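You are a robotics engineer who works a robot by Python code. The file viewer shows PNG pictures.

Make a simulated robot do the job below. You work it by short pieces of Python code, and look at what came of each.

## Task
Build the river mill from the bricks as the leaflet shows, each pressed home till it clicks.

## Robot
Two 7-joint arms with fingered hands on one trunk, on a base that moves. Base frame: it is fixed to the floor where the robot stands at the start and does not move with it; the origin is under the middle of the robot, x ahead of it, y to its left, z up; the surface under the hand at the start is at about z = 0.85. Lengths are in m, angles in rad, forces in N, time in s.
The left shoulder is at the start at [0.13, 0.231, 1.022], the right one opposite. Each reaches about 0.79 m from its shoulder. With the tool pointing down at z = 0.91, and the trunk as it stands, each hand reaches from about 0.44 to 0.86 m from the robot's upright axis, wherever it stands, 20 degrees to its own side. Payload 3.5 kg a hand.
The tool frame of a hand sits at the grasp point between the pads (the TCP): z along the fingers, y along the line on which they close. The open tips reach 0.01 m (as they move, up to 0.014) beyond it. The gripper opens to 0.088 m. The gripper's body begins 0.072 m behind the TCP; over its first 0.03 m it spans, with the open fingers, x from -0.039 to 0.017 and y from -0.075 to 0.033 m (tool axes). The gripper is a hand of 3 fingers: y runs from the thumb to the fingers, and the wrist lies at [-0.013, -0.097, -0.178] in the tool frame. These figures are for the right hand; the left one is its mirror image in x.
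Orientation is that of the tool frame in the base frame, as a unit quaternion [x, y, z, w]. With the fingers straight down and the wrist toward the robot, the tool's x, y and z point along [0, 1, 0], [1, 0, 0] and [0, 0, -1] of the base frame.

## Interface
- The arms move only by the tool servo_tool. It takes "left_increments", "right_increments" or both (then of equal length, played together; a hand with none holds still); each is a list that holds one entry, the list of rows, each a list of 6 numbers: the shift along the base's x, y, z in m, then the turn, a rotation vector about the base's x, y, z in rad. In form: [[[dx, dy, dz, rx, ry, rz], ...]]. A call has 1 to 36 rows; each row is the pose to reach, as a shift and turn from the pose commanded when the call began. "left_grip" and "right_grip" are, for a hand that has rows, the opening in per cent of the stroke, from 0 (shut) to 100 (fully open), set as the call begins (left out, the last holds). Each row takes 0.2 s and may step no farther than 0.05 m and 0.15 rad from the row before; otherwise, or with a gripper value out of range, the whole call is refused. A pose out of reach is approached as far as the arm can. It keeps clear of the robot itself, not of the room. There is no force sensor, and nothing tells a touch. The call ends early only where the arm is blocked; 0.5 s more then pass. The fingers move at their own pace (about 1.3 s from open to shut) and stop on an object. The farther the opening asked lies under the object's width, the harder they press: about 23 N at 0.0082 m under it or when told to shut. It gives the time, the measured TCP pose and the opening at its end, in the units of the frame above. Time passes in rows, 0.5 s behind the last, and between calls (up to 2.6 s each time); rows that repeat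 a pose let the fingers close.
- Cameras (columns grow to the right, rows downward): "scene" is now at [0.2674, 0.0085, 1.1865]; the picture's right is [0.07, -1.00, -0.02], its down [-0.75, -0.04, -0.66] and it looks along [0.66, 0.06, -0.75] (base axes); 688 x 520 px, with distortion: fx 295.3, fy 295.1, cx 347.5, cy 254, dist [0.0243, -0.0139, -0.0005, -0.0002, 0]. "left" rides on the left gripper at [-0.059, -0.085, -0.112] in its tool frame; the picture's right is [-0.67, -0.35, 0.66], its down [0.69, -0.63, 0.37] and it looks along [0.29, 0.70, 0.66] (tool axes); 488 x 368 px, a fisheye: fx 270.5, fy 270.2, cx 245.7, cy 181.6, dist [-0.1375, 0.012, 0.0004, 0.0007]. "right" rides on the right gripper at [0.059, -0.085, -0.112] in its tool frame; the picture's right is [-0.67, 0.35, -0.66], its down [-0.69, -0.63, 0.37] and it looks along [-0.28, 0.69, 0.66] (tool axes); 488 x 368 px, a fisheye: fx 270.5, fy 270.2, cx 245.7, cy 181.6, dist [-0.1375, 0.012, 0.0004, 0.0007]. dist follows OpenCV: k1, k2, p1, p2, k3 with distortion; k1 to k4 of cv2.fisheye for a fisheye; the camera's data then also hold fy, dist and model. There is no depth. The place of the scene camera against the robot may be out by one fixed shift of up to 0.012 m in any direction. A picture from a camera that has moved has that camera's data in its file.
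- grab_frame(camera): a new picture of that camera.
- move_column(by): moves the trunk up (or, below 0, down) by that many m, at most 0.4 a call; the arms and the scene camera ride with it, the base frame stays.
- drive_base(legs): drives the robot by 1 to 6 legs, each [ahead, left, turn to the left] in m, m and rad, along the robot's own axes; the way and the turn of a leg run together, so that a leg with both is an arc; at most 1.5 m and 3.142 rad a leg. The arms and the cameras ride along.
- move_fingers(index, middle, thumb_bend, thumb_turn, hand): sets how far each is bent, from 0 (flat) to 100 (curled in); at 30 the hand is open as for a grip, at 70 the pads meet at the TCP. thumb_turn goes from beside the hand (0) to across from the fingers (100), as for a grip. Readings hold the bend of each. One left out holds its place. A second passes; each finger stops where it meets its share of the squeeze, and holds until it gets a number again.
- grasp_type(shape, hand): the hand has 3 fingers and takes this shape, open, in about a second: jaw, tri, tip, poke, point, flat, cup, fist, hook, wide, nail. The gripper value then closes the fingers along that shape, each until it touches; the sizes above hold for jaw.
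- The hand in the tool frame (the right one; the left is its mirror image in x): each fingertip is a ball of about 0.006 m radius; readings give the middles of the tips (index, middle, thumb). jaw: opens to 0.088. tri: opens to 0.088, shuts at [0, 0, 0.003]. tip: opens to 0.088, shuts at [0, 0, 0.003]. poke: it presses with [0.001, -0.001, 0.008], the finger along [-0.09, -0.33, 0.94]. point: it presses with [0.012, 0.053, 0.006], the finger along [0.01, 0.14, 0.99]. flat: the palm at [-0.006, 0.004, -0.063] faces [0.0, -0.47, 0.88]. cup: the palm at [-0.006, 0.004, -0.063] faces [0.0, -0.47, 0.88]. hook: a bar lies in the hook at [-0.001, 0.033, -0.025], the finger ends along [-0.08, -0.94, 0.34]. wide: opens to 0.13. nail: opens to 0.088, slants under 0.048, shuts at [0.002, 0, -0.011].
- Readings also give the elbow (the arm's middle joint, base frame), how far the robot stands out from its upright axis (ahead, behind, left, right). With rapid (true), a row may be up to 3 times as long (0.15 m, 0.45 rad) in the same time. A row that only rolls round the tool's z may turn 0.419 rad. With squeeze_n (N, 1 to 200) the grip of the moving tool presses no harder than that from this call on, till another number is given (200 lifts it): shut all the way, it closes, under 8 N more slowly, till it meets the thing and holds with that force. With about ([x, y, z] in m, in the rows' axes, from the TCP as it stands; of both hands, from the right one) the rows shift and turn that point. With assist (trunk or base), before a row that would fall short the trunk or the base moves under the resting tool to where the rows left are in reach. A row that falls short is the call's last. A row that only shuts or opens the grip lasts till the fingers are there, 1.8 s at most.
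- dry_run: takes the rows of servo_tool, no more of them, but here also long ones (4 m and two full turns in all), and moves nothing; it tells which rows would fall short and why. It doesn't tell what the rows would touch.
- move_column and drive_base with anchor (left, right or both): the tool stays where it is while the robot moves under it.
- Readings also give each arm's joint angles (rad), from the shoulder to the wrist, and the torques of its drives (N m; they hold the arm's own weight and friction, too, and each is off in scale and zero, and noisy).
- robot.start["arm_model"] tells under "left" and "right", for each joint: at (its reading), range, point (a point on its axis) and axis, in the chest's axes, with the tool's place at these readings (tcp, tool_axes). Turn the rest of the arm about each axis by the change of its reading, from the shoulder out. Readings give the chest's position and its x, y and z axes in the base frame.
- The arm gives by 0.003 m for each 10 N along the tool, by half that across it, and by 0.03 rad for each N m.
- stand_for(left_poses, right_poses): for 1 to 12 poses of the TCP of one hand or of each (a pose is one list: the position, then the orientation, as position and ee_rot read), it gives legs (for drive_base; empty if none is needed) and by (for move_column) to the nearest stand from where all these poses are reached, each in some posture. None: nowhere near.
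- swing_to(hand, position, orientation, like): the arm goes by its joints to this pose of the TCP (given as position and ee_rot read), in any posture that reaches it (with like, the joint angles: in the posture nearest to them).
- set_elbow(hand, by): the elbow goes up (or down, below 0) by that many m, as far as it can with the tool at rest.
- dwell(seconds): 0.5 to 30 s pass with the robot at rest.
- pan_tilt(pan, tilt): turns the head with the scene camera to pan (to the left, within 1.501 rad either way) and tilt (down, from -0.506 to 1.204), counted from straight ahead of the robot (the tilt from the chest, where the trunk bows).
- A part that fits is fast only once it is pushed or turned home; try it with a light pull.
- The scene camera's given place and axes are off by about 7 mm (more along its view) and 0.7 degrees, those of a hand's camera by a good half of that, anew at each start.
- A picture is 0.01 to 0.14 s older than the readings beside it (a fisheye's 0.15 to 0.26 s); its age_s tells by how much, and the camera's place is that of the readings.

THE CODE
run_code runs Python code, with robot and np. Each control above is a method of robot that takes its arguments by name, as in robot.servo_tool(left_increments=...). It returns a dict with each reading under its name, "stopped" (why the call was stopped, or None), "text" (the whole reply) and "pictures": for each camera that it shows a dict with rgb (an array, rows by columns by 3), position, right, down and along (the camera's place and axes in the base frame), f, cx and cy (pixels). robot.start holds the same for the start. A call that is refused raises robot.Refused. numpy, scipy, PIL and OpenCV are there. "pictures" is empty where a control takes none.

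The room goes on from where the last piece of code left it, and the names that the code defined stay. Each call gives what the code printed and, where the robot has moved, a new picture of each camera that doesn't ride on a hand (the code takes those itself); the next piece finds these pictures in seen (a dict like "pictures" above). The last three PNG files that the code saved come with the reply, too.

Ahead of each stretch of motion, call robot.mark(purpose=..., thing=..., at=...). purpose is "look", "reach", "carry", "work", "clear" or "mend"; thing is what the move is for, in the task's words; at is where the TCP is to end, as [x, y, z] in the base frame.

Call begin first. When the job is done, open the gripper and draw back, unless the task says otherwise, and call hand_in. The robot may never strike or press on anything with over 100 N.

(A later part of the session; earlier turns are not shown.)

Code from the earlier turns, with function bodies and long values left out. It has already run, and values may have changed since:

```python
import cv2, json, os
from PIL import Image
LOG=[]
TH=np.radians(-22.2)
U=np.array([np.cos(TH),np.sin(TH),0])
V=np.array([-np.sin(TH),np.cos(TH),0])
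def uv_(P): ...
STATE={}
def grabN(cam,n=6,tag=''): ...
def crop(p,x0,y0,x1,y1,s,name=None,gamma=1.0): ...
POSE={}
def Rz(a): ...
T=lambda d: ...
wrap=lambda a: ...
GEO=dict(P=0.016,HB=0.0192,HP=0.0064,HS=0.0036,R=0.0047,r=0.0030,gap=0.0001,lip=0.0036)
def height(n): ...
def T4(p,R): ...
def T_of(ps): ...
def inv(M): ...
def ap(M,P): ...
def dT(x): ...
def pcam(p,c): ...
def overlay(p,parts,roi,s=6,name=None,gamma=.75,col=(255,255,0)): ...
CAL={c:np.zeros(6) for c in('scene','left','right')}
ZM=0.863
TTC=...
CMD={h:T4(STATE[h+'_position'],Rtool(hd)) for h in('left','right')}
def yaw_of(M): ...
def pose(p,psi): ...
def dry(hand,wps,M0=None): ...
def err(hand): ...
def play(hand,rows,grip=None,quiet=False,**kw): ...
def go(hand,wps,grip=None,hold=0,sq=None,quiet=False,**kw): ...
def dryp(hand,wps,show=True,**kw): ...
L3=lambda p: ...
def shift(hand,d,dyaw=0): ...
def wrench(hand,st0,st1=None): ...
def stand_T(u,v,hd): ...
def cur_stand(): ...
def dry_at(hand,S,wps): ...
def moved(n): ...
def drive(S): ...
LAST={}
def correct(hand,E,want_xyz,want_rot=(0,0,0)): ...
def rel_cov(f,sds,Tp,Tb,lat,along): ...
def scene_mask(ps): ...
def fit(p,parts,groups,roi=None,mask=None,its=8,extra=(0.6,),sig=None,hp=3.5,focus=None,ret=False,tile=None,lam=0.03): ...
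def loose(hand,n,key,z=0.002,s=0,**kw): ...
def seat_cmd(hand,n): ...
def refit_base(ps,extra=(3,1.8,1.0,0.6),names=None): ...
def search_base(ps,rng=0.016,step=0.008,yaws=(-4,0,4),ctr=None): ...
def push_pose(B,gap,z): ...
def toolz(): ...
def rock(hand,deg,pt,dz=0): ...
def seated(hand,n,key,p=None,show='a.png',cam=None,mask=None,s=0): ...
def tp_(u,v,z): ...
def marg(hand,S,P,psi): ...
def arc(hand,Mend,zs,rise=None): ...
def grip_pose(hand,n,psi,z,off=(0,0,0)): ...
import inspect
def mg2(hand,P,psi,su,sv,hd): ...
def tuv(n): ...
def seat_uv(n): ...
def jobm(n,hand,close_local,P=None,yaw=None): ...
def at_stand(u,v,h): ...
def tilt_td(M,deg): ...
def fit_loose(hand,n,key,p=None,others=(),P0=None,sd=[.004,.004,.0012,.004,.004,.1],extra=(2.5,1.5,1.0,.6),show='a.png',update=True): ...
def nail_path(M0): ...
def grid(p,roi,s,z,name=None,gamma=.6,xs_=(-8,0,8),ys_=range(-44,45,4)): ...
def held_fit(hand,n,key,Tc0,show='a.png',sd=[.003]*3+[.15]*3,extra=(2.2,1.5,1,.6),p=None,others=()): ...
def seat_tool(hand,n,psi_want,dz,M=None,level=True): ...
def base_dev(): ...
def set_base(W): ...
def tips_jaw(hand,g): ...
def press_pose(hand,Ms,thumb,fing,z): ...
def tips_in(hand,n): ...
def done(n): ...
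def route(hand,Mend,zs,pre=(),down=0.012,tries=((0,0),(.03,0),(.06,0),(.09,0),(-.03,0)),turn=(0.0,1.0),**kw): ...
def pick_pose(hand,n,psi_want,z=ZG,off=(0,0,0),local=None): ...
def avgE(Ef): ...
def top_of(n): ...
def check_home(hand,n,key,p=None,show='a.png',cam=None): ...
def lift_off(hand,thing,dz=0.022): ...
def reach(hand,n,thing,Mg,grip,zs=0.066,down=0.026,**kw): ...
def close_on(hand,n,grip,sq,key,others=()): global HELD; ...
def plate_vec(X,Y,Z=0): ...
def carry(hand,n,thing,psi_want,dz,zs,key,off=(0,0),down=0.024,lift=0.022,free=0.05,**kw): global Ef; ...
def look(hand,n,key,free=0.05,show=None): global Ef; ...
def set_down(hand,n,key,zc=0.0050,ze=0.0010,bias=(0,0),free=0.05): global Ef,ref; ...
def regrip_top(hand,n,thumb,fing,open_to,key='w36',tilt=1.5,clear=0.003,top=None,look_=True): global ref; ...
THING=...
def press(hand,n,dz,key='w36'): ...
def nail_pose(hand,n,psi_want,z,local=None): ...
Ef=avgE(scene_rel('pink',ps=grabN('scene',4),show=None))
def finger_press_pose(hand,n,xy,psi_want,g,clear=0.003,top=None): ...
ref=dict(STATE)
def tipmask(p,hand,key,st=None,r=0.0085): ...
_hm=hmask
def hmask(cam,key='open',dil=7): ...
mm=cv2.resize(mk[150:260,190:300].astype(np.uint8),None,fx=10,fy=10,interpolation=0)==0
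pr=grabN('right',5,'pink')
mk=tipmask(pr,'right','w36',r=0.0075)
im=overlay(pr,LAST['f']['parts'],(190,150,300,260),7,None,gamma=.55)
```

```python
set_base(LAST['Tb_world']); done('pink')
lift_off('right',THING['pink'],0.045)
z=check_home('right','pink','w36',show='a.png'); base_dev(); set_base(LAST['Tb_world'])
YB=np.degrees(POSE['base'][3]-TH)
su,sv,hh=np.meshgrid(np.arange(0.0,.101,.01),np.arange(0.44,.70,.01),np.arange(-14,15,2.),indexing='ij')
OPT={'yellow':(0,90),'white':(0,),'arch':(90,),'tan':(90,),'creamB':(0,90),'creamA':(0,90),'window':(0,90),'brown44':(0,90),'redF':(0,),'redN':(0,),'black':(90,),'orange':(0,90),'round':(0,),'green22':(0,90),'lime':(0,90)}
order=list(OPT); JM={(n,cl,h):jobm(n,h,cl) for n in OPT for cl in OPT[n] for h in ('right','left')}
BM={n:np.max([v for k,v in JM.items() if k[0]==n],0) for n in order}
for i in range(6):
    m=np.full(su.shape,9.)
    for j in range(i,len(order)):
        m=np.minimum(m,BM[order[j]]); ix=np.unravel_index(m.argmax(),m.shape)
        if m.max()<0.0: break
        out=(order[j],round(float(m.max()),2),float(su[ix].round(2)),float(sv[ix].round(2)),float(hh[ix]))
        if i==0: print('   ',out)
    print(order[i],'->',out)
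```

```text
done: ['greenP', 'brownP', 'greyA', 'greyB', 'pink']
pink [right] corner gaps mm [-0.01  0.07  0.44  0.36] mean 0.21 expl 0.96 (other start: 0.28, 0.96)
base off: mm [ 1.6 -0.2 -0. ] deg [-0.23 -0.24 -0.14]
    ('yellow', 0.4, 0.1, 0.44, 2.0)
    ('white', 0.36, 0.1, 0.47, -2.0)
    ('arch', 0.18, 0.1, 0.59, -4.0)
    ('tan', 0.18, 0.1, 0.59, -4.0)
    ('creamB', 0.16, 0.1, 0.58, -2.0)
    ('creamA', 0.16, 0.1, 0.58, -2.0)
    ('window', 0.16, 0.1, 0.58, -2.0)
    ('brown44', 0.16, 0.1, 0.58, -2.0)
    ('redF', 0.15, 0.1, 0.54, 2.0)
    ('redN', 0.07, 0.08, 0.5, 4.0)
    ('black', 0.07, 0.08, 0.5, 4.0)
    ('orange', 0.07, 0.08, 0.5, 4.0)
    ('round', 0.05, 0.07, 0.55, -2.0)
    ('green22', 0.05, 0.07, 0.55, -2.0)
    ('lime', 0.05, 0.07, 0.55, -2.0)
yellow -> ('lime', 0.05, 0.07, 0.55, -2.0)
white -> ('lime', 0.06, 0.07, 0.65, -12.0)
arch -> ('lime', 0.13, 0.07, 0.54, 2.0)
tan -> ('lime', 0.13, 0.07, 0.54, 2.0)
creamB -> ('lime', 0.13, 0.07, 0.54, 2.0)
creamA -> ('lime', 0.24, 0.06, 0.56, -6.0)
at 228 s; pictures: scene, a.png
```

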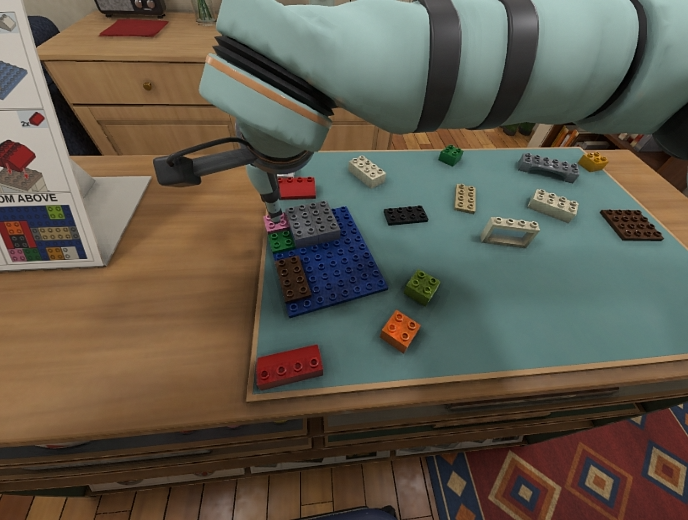

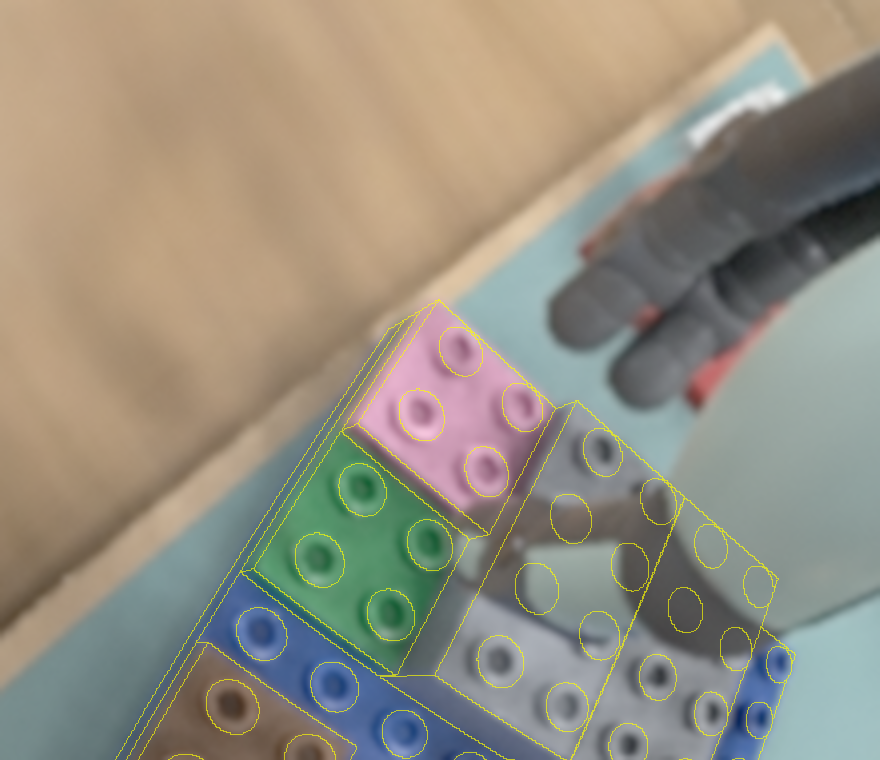

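```python
for S_ in [(.05,.58,2),(.08,.55,-2),(.09,.56,-2)]:
    print(S_); at_stand(*S_)
Mg=pick_pose('right','yellow',-78,z=0.0155); Mg2=pose(Mg[:3,3]+[0,0,0.03],yaw_of(Mg))
print('here',dry('right',[Mg2,Mg])['text'].split('\n')[0][:200])
```

```text
(0.05, 0.58, 2)
  yellow [(0, 'r', 0.08), (90, 'r', 0.08)]
  white []
  arch [(90, 'r', 0.33)]
  tan [(90, 'r', 0.33)]
  creamB [(90, 'r', 0.28)]
  creamA [(90, 'r', 0.28)]
  window [(0, 'r', 0.4), (90, 'r', 0.14), (90, 'l', 0.06)]
  brown44 [(0, 'r', 0.36), (90, 'r', 0.22)]
  redF []
  redN [(0, 'r', 0.09)]
  black [(90, 'r', 0.39), (90, 'l', 0.37)]
  orange [(0, 'r', 0.12), (0, 'l', 0.35), (90, 'r', 0.12)]
  round [(0, 'r', 0.21)]
  green22 [(0, 'r', 0.21), (90, 'r', 0.33)]
  lime [(0, 'r', 0.19), (0, 'l', 0.4), (90, 'r', 0.19)]
(0.08, 0.55, -2)
  yellow [(0, 'r', 0.26)]
  white [(0, 'l', 0.12)]
  arch [(90, 'r', 0.08)]
  tan [(90, 'r', 0.08)]
  creamB [(90, 'r', 0.05)]
  creamA [(0, 'r', 0.08), (0, 'l', 0.26), (90, 'r', 0.05)]
  window [(0, 'r', 0.4), (90, 'l', 0.34)]
  brown44 [(0, 'r', 0.37)]
  redF [(0, 'l', 0.23)]
  redN []
  black [(90, 'r', 0.4), (90, 'l', 0.39)]
  orange [(0, 'r', 0.21), (0, 'l', 0.12), (90, 'r', 0.05), (90, 'l', 0.12)]
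  round [(0, 'r', 0.16)]
  green22 [(0, 'r', 0.23), (90, 'r', 0.28)]
  lime [(0, 'r', 0.23), (0, 'l', 0.35), (90, 'r', 0.24)]
(0.09, 0.56, -2)
  yellow [(0, 'r', 0.28)]
  white [(0, 'l', 0.16)]
  arch [(90, 'r', 0.12)]
  tan [(90, 'r', 0.12)]
  creamB [(90, 'r', 0.09)]
  creamA [(0, 'r', 0.11), (0, 'l', 0.28), (90, 'r', 0.09)]
  window [(0, 'r', 0.4), (90, 'l', 0.29)]
  brown44 [(0, 'r', 0.35), (90, 'r', 0.03)]
  redF [(0, 'l', 0.18)]
  redN []
  black [(90, 'r', 0.4), (90, 'l', 0.39)]
  orange [(0, 'r', 0.16), (0, 'l', 0.13), (90, 'r', 0.09), (90, 'l', 0.13)]
  round [(0, 'r', 0.16)]
  green22 [(0, 'r', 0.18), (90, 'r', 0.32)]
  lime [(0, 'r', 0.18), (0, 'l', 0.36), (90, 'r', 0.18)]
here every row is in reach
at 228 s; pictures: scene
```

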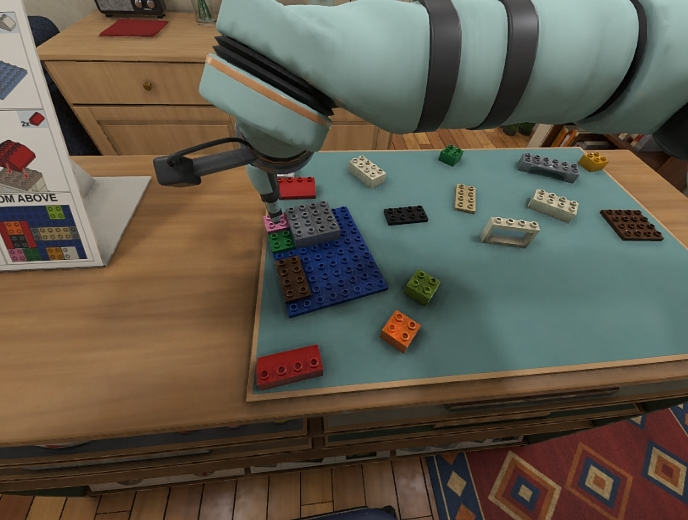

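```python
reach('right','yellow',THING['yellow'],Mg,52,zs=0.07,down=0.028)
M,Wc=fit_loose('right','yellow','w36',others=['arch'],sd=[.004,.004,.002,.004,.004,.05],extra=(1.8,1,.6),show='b.png')
close_on('right','yellow',20,6,'w36')
```

```text
t232.6 right cmd [ 0.7231 -0.2467  0.8743] psi -77.9 err [ 0.55 -1.39  0.07  0.34 -0.03  0.55] gap 0.0456 elbow z 1.0491
yellow in tool [-4.9 -2.9 17.6] table [0.7606 0.0437 0.8572] yaw -79.1 cmd frame [0.7574 0.0466 0.8568] expl 0.93 moved [ 1.3 -0.8 -1.6 -0.   0.2 -1.2]
t234.6 right cmd [ 0.7231 -0.2467  0.8743] psi -77.9 err [-0.85 -0.99  1.27  0.34 -0.03  0.42] gap 0.0257 elbow z 1.0542
yellow in tool mm [-5.05 -0.01 16.87] up axis deg [ 0.7 -1. ] x axis 90.4 expl 0.85 tips in part [[18.1, 10.6, 12.4], [19.7, -4.0, 13.2], [-21.0, 4.5, 14.6]]
at 235 s; pictures: scene, b.png, a.png
```

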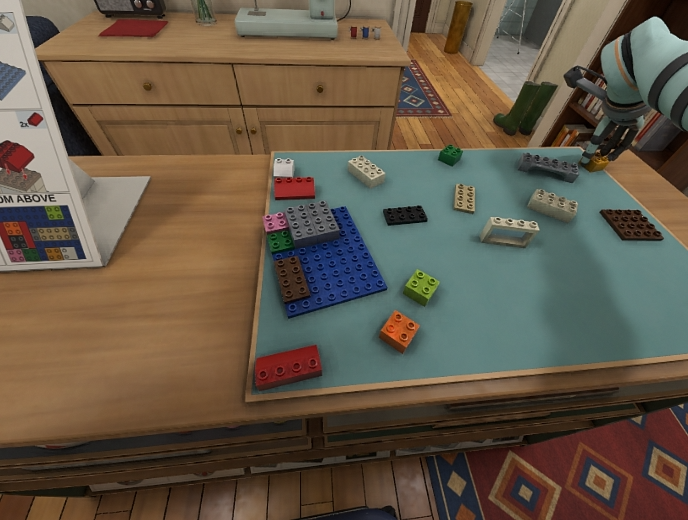

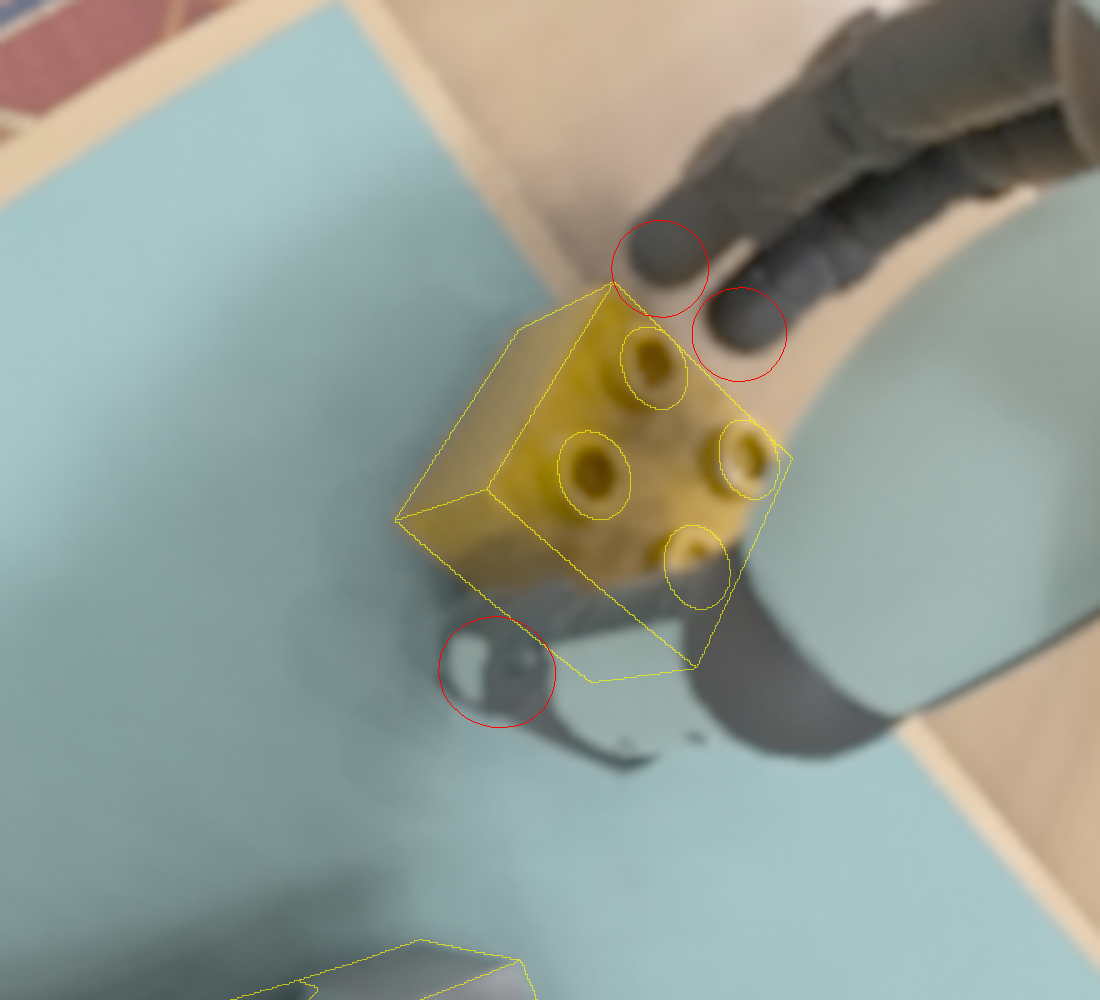

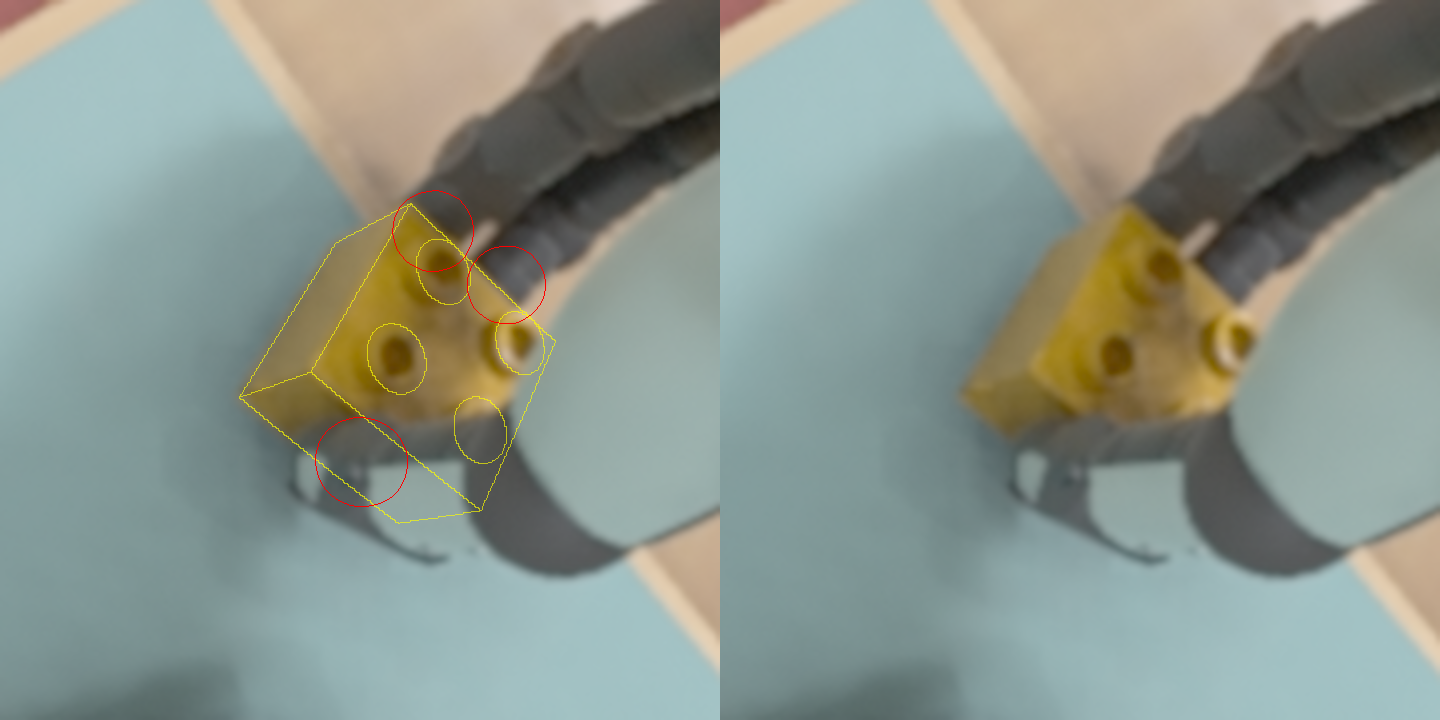

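```python
carry('right','yellow',THING['yellow'],-76,0.009,0.078,'w36'); print(STATE['right_fingertips'])
```

```text
t239.7 right cmd [0.7431 0.3676 0.8975] psi -75.9 err [ 1.04  0.21 -0.7   0.23 -0.02  0.09] gap 0.0267 elbow z 1.1378
yellow vs seat dXYZ [-0.82 -3.13 10.44] rot [-0.94  0.74 -2.23] expl 0.95 sd mm [[0.01, 0.04, 0.06], [0.29, 0.16, 0.41]] | base shift [-2.2  1.3 -0.8 -0.   0.1 -0. ]
   in tool [-3.3  -1.86 15.45] tilt [-0.8  0.6]
   scene dXYZ [-2.44 -2.43 10.24] rot [-0.35  1.15 -1.87] expl 0.90 chi 8.2 => fused [-1.2  -3.32 11.19] +- [0.18 0.24 0.32]
[[0.0035, 0.0172, 0.003], [-0.0092, 0.0175, 0.0031], [0.0012, -0.0216, 0.0035]]
at 240 s; pictures: scene, a.png
```

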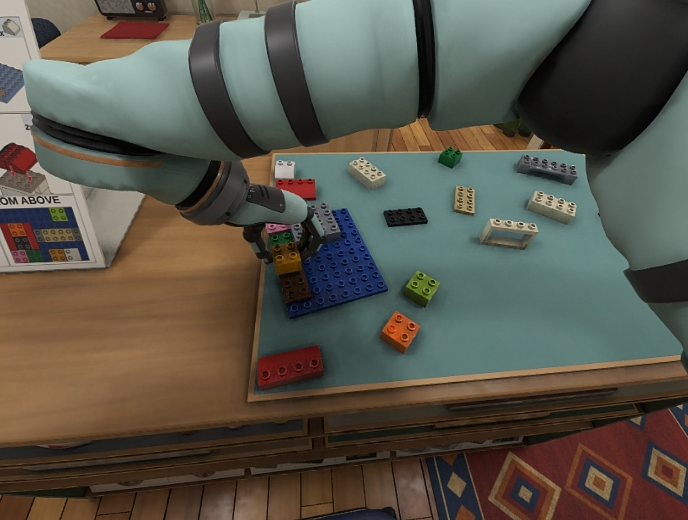

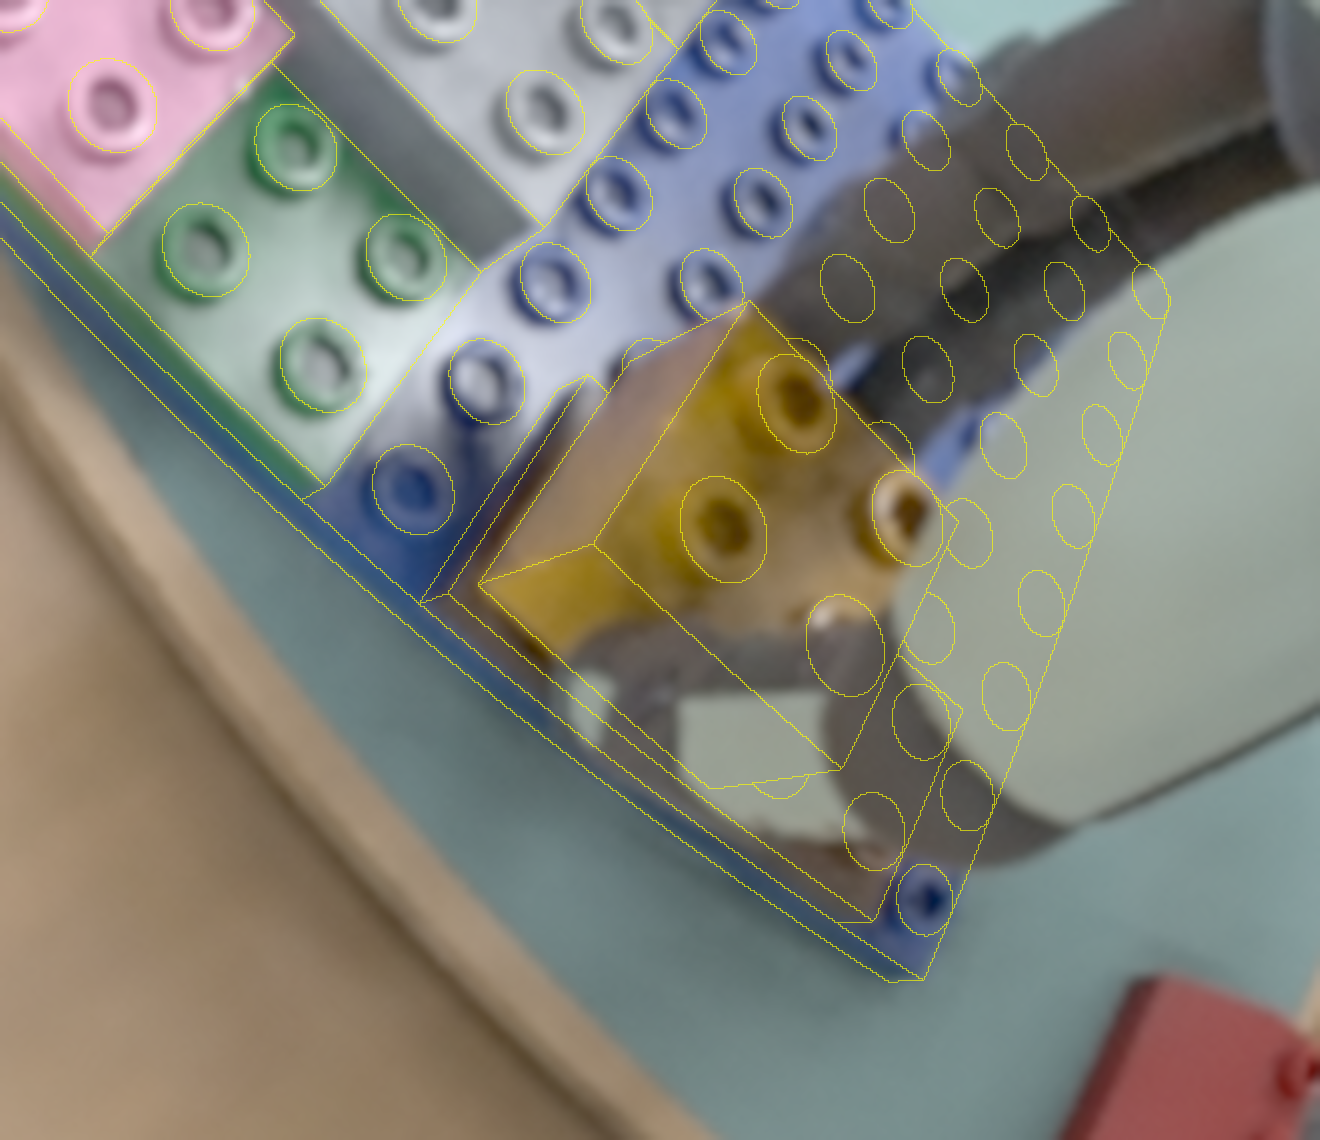

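```python
go('right',[correct('right',Ef,[0,0,0.0058])],v=0.003,endv=0.0005); look('right','yellow','w36',show='b.png');
```

```text
t240.6 right cmd [0.7417 0.3648 0.8921] psi -73.8 err [ 0.79 -0.45  0.61  0.1  -0.35  0.38] gap 0.0257 elbow z 1.1384
yellow vs seat dXYZ [-0.54  1.73  6.05] rot [-0.63 -1.96  0.72] expl 0.95 sd mm [[0.01, 0.04, 0.06], [0.33, 0.15, 0.35]] | base shift [-0.7  1.4 -1.9 -0.   0.1  0.5]
   in tool [-4.16 -1.74 15.5 ] tilt [1.4 1.2]
   scene dXYZ [-0.7   1.65  6.03] rot [-0.5  -1.05  1.11] expl 0.90 chi 0.0 => fused [-0.59  1.65  6.16] +- [0.17 0.24 0.3 ]
at 241 s; pictures: scene, a.png, b.png
```

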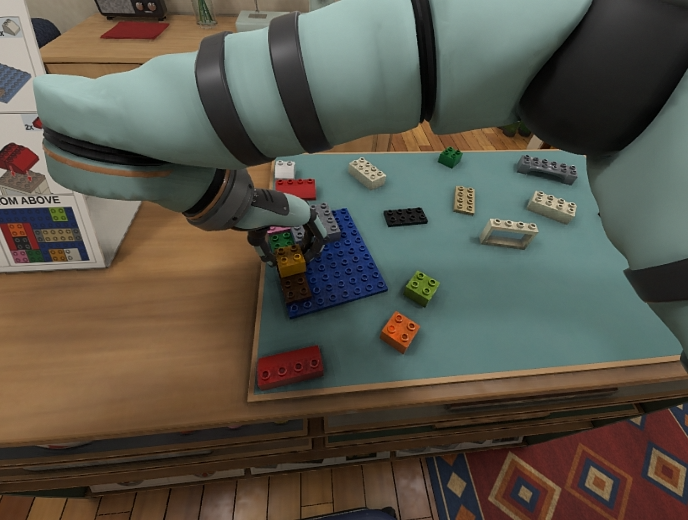

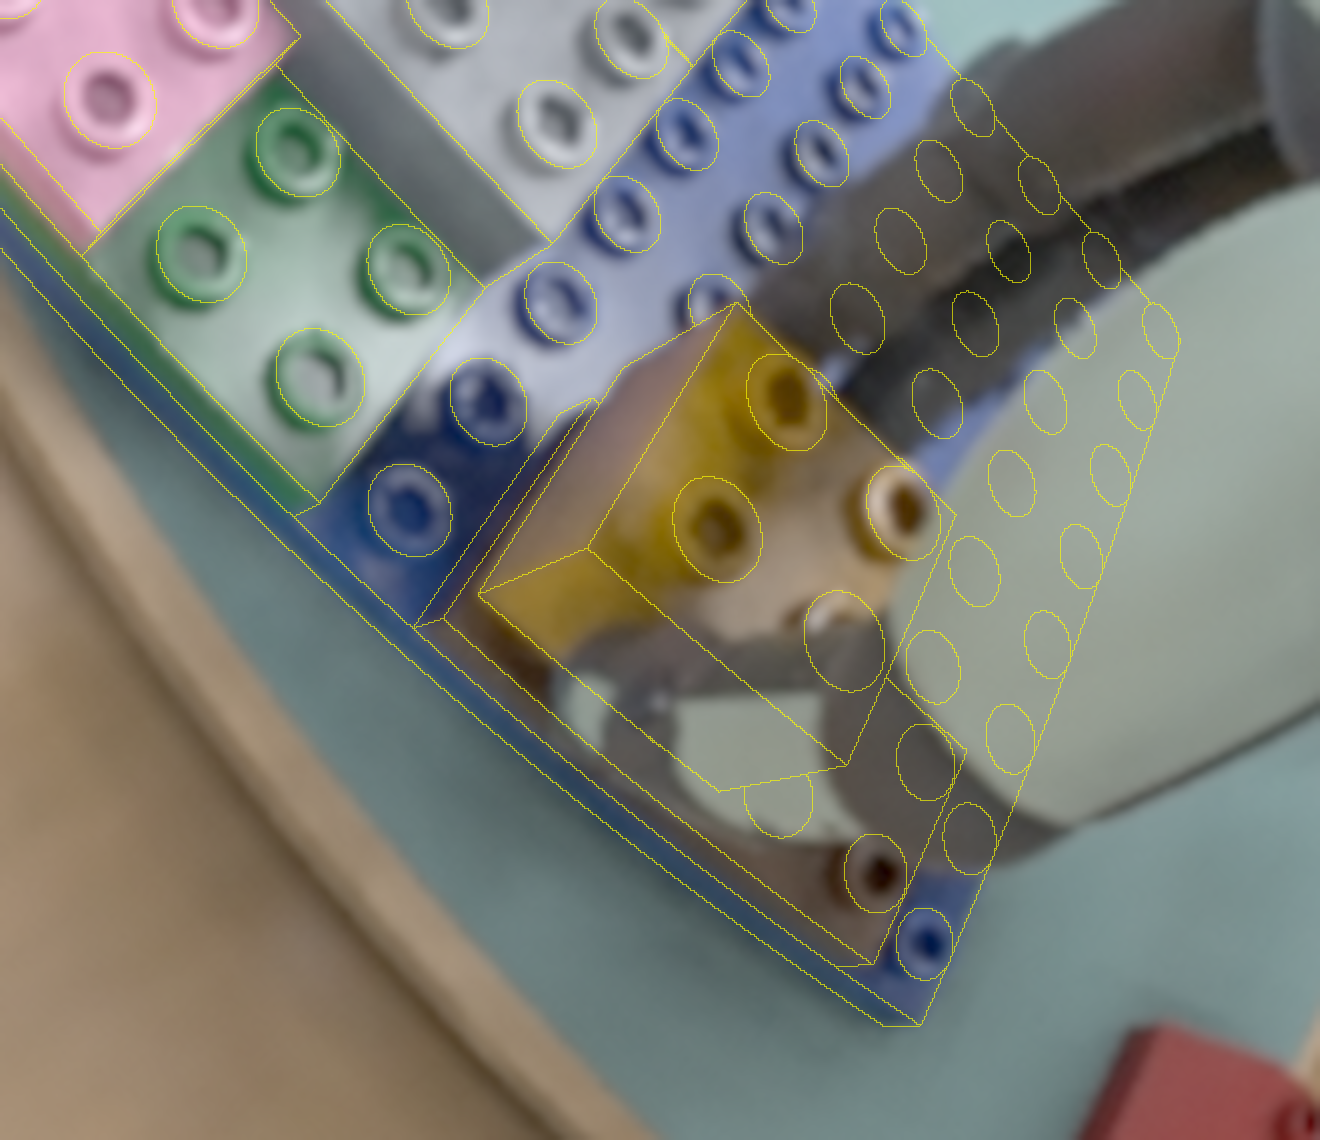

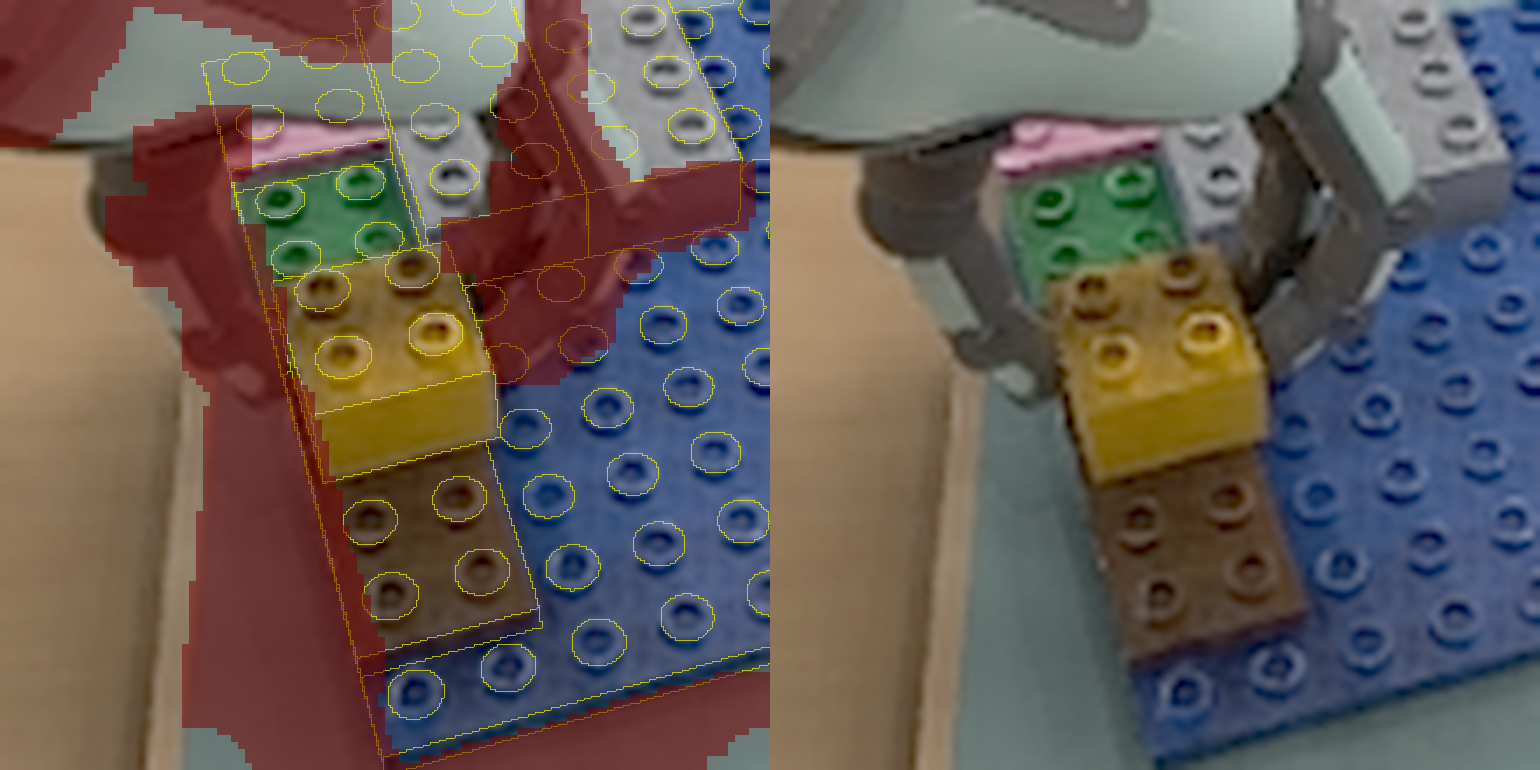

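```python
set_down('right','yellow','w36',zc=0.0050,ze=0.0012,bias=(0,0.0002))
```

```text
t241.5 right cmd [0.7409 0.3664 0.8873] psi -74.7 err [ 0.02 -0.04  1.53  0.05 -0.1   0.19] gap 0.0261 elbow z 1.138
F [ 0.6 -1.3  6.7]
yellow vs seat dXYZ [0.5  0.12 2.75] rot [-0.74 -0.6  -0.51] expl 0.95 sd mm [[0.01, 0.04, 0.06], [0.19, 0.39, 0.47]] | base shift [-0.   0.2 -0.2  0.1  0.   0. ]
   scene dXYZ [0.34 0.04 3.55] rot [0.68 0.27 0.11] expl 0.90 chi 0.9 => fused [ 0.27 -0.12  3.23] +- [0.18 0.24 0.31]
tips [[-7.9, 19.4, 13.3], [5.4, 20.7, 14.1], [-2.7, -19.5, 15.8]]
at 242 s; pictures: scene, a.png
```

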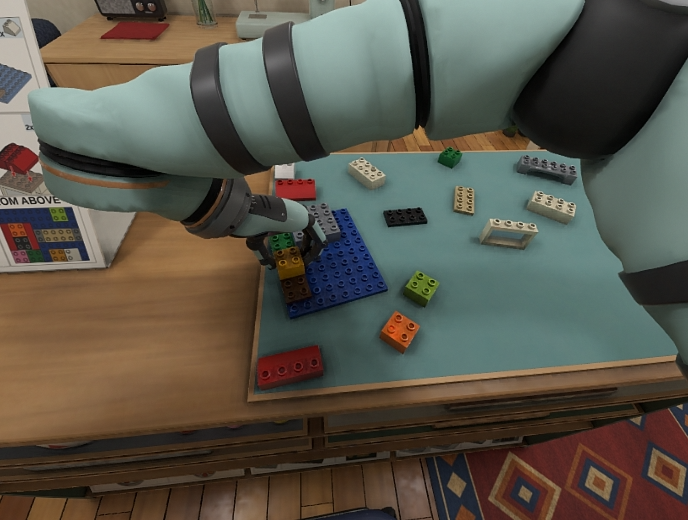

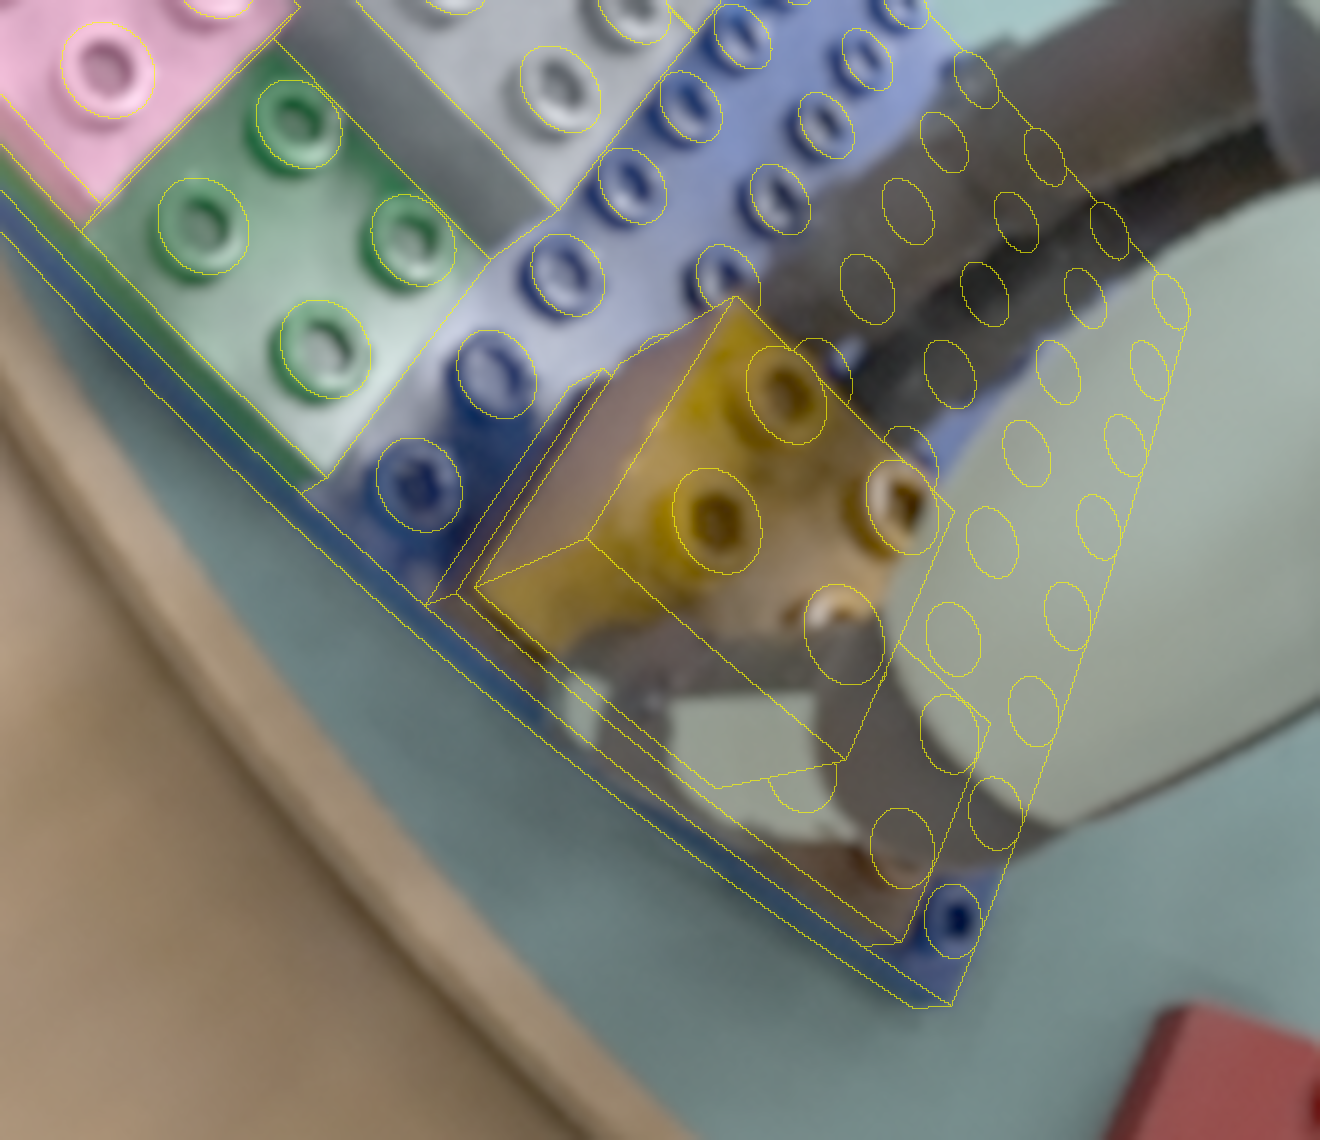

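```python
robot.mark(purpose='work',thing=THING['yellow']+' (press home)',at=L3(CMD['right'][:3,3]-[0,0,.003]))
play('right',[[0,0,z,0,0,0] for z in (0,0,-.002,-.004,-.0055,-.006)],grip=15,squeeze_n=16); print('F',wrench('right',ref).round(1))
z=check_home('right','yellow','w36'); print(tips_in('right','yellow')); base_dev()
```

```text
t242.9 right cmd [0.7409 0.3664 0.8813] psi -74.7 err [ 0.02  0.96  3.23  0.05 -0.11  0.08] gap 0.0248 elbow z 1.1319
F [ 0.5 -2.  14.3]
yellow [right] corner gaps mm [ 0.02 -0.06 -0.44 -0.35] mean -0.21 expl 0.88 (other start: 3.37, 0.82)
[[-9.9, 19.9, 10.1], [5.7, 20.8, 11.1], [-3.4, -18.3, 10.7]]
base off: mm [-1.   0.1 -0.7] deg [-0.08  0.28  0.17]
at 243 s; pictures: scene, a.png
```

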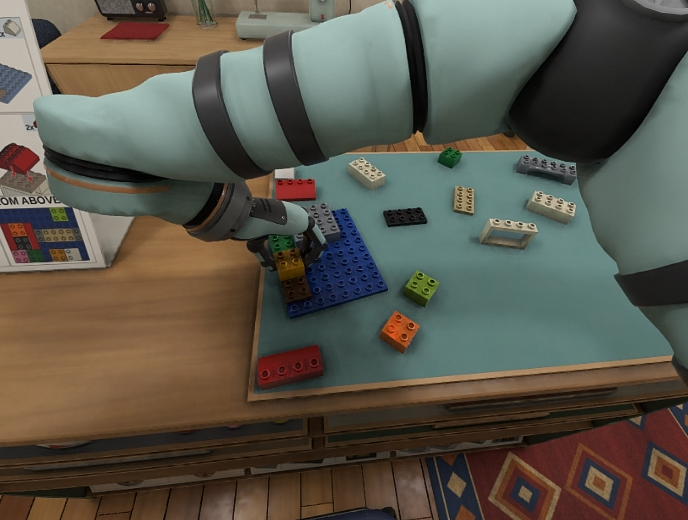

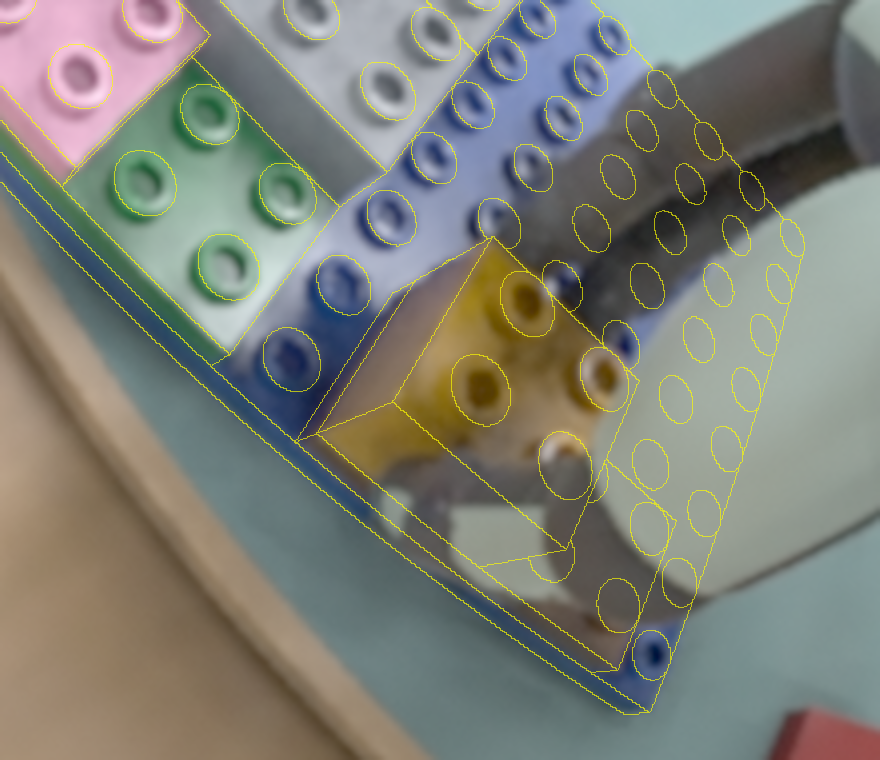

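```python
play('right',[[0,0,-.0022,0,0,0]]); print('F',wrench('right',ref).round(1))
z=check_home('right','yellow','w36',show=None); set_base(LAST['Tb_world']); done('yellow')
Mw=pick_pose('left','white',85,z=0.0155,local=0); print(uv_(Mw[:3,3]),np.degrees(wrap(yaw_of(Mw)-TH)))
print(dry('left',[pose(Mw[:3,3]+[0,0,.12],T(60)),pose(Mw[:3,3]+[0,0,.04],yaw_of(Mw)),Mw])['text'].split('\n')[0][:300])
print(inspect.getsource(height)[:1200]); print(GEO.get('white'))
```

```text
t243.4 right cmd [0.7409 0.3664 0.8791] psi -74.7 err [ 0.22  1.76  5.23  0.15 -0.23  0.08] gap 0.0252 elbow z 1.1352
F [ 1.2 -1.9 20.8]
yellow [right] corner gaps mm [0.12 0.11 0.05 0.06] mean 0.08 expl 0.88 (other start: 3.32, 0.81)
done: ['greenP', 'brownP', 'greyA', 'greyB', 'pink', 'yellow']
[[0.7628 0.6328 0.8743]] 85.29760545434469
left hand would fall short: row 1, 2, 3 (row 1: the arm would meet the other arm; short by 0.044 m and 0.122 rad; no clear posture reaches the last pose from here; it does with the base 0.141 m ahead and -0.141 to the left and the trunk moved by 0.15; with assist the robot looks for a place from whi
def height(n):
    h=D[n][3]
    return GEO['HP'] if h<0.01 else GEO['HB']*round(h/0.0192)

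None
at 243 s; pictures: scene
```

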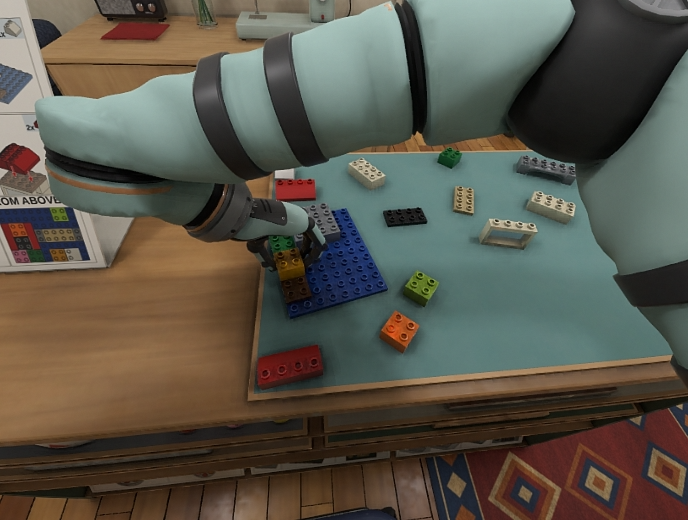

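```python
def release(hand,n,open_to,dz=0.03):
    robot.mark(purpose='clear',thing=THING[n],at=L3(CMD[hand][:3,3]+[0,0,dz]))
    e=max(0.0,min(0.008,err(hand)[2]*1e-3))
    play(hand,[[0,0,z,0,0,0] for z in (e,e+0.001,e+0.008,e+0.020,e+dz)],grip=open_to,squeeze_n=200,quiet=True)
S_next=stand_T(.09,.555,-2); S_now=cur_stand()
Ma=pick_pose('right','arch',-28,z=0.085,local=90); Mwait=S_now@inv(S_next)@Ma; print(uv_(Mwait[:3,3]),np.degrees(wrap(yaw_of(Mwait)-TH)))
release('right','yellow',50)
robot.mark(purpose='reach',thing=THING['arch'],at=L3(Ma[:3,3]-[0,0,.07]))
wp=route('right',Mwait,ZM+0.085,down=0); go('right',wp)
print(dry('left',[pose(Mw[:3,3]+[0,0,.12],T(60)),pose(Mw[:3,3]+[0,0,.04],yaw_of(Mw)),Mw])['text'].split('\n')[0][:300])
for S_ in [(.09,.555,-2),(.095,.54,-2),(.08,.55,-2)]:
    print(S_,dry_at('left',stand_T(*S_),[pose(Mw[:3,3]+[0,0,.12],T(60)),pose(Mw[:3,3]+[0,0,.04],yaw_of(Mw)),Mw])[:200])
```

```text
[[0.7356 0.223  0.9438]] -23.60823973619942
t248.7 right cmd [ 0.7654 -0.0715  0.9438] psi -23.6 err [ 0.54 -0.05 -0.93  0.21  0.09  0.11] gap 0.0434 elbow z 1.1212
left hand would fall short: row 1, 2, 3 (row 1: the arm is stretched; short by 0.023 m and 0.052 rad; no clear posture reaches the last pose from here; it does with the base 0.1 m ahead and 0.0 to the left; it does with the tool turned by [-0.489, -0.157, 0.0] rad about the base axes; with assist th
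(0.09, 0.555, -2) every row is in reach
(0.095, 0.54, -2) every row is in reach
(0.08, 0.55, -2) every row is in reach
at 249 s; pictures: scene
```

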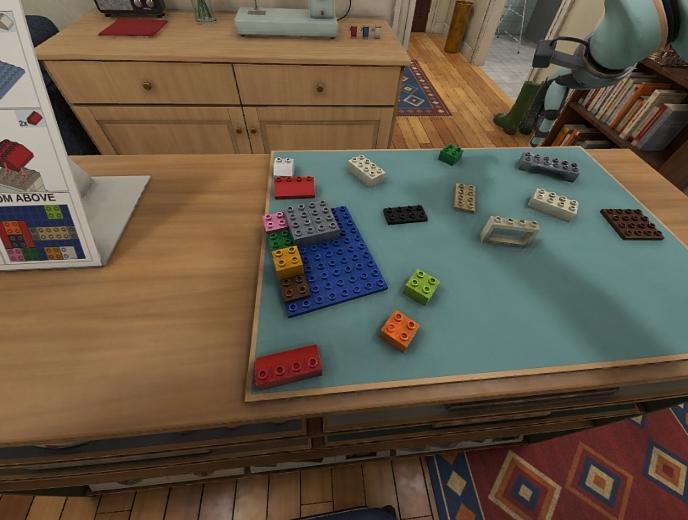

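```python
Mw=pick_pose('left','white',85,z=0.0150,local=0); 
ridge=Rz(POSE['white'][3])@np.array([0,1.,0]); Mw[:3,3]+=0.004*ridge
robot.mark(purpose='reach',thing=THING['white'],at=L3(Mw[:3,3]))
drive(stand_T(.087,.558,-2))
print(uv_(CMD['left'][:3,3]),np.degrees(wrap(yaw_of(CMD['left'])-TH)))
Mh=T4(Mw[:3,3]+[0,0,0.026],Mw[:3,:3])
wp=[pose(tp_(.68,.70,ZM+0.20),T(40)),pose(Mw[:3,3]+[0,0,0.075]-0.012*U+0.008*V,T(80)),T4(Mw[:3,3]+[0,0,0.045],Mw[:3,:3]),Mh]
print(dryp('left',wp+[Mw],show=False)[:250])
```

```text
drive [ 0.036 -0.024 -0.07 ] None [0.0878 0.558 ] -2.04 [array([-1.5,  3.2,  0.9, -0.1,  0.1,  0.2]), array([ 0.8,  0.8, -0.8,  0.3, -0. ,  0.1])]
[[0.6018 0.8161 1.1789]] -2.036114734033832
every row is in reach
at 250 s; pictures: scene
```

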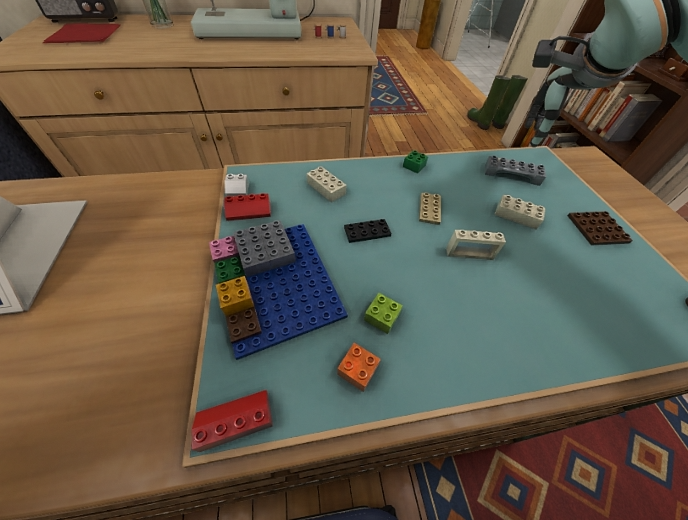

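```python
go('left',wp,grip=54,sq=200,endv=0.0008,blend=0.012)
M,Wc=fit_loose('left','white','w36',others=['redF'],sd=[.005,.005,.003,.01,.01,.06],extra=(2.5,1.5,1,.6),update=False); pl=LOG[-1]['p']
Image.fromarray(cv2.resize(pl['rgb'],None,fx=2.2,fy=2.2,interpolation=cv2.INTER_CUBIC)).save('b.png'); print(STATE['left_fingertips'],uv_(STATE['left_elbow']))
print('want in tool',(inv(Mw)@T_of(POSE['white']))[:3,3]*1e3)
ps=grabN('scene',5,'after drive'); Pb,f=refit_base(ps,extra=(3,1.8,1,.6)); print(uv_(Pb[:3]),uv_(POSE['base'][:3]))
```

```text
t254.6 left cmd [0.9489 0.2959 0.8998] psi 85.3 err [-1.63  5.33  3.67  0.03  0.11  0.3 ] gap 0.047 elbow z 1.1057
white in tool [ 5.3 -2.7 44.3] table [0.7575 0.6336 0.8581] yaw -96.1 cmd frame [0.7613 0.6302 0.8555] expl 0.93 moved [-1.  -3.8 -0.7 -0.1  0.2 -1.4]
[[-0.0049, 0.0293, 0.0036], [0.0086, 0.0299, 0.0033], [0.0, -0.0301, 0.0014]] [[0.5067 0.7101 1.1057]]
want in tool [ 5.5 -0.7 15. ]
base moved [ 0.05  1.25  0.02  0.02  0.06 -0.01] expl 0.93
[[0.5723 0.5759 0.8588]] [[0.5721 0.5772 0.8588]]
at 255 s; pictures: scene, a.png, b.png
```

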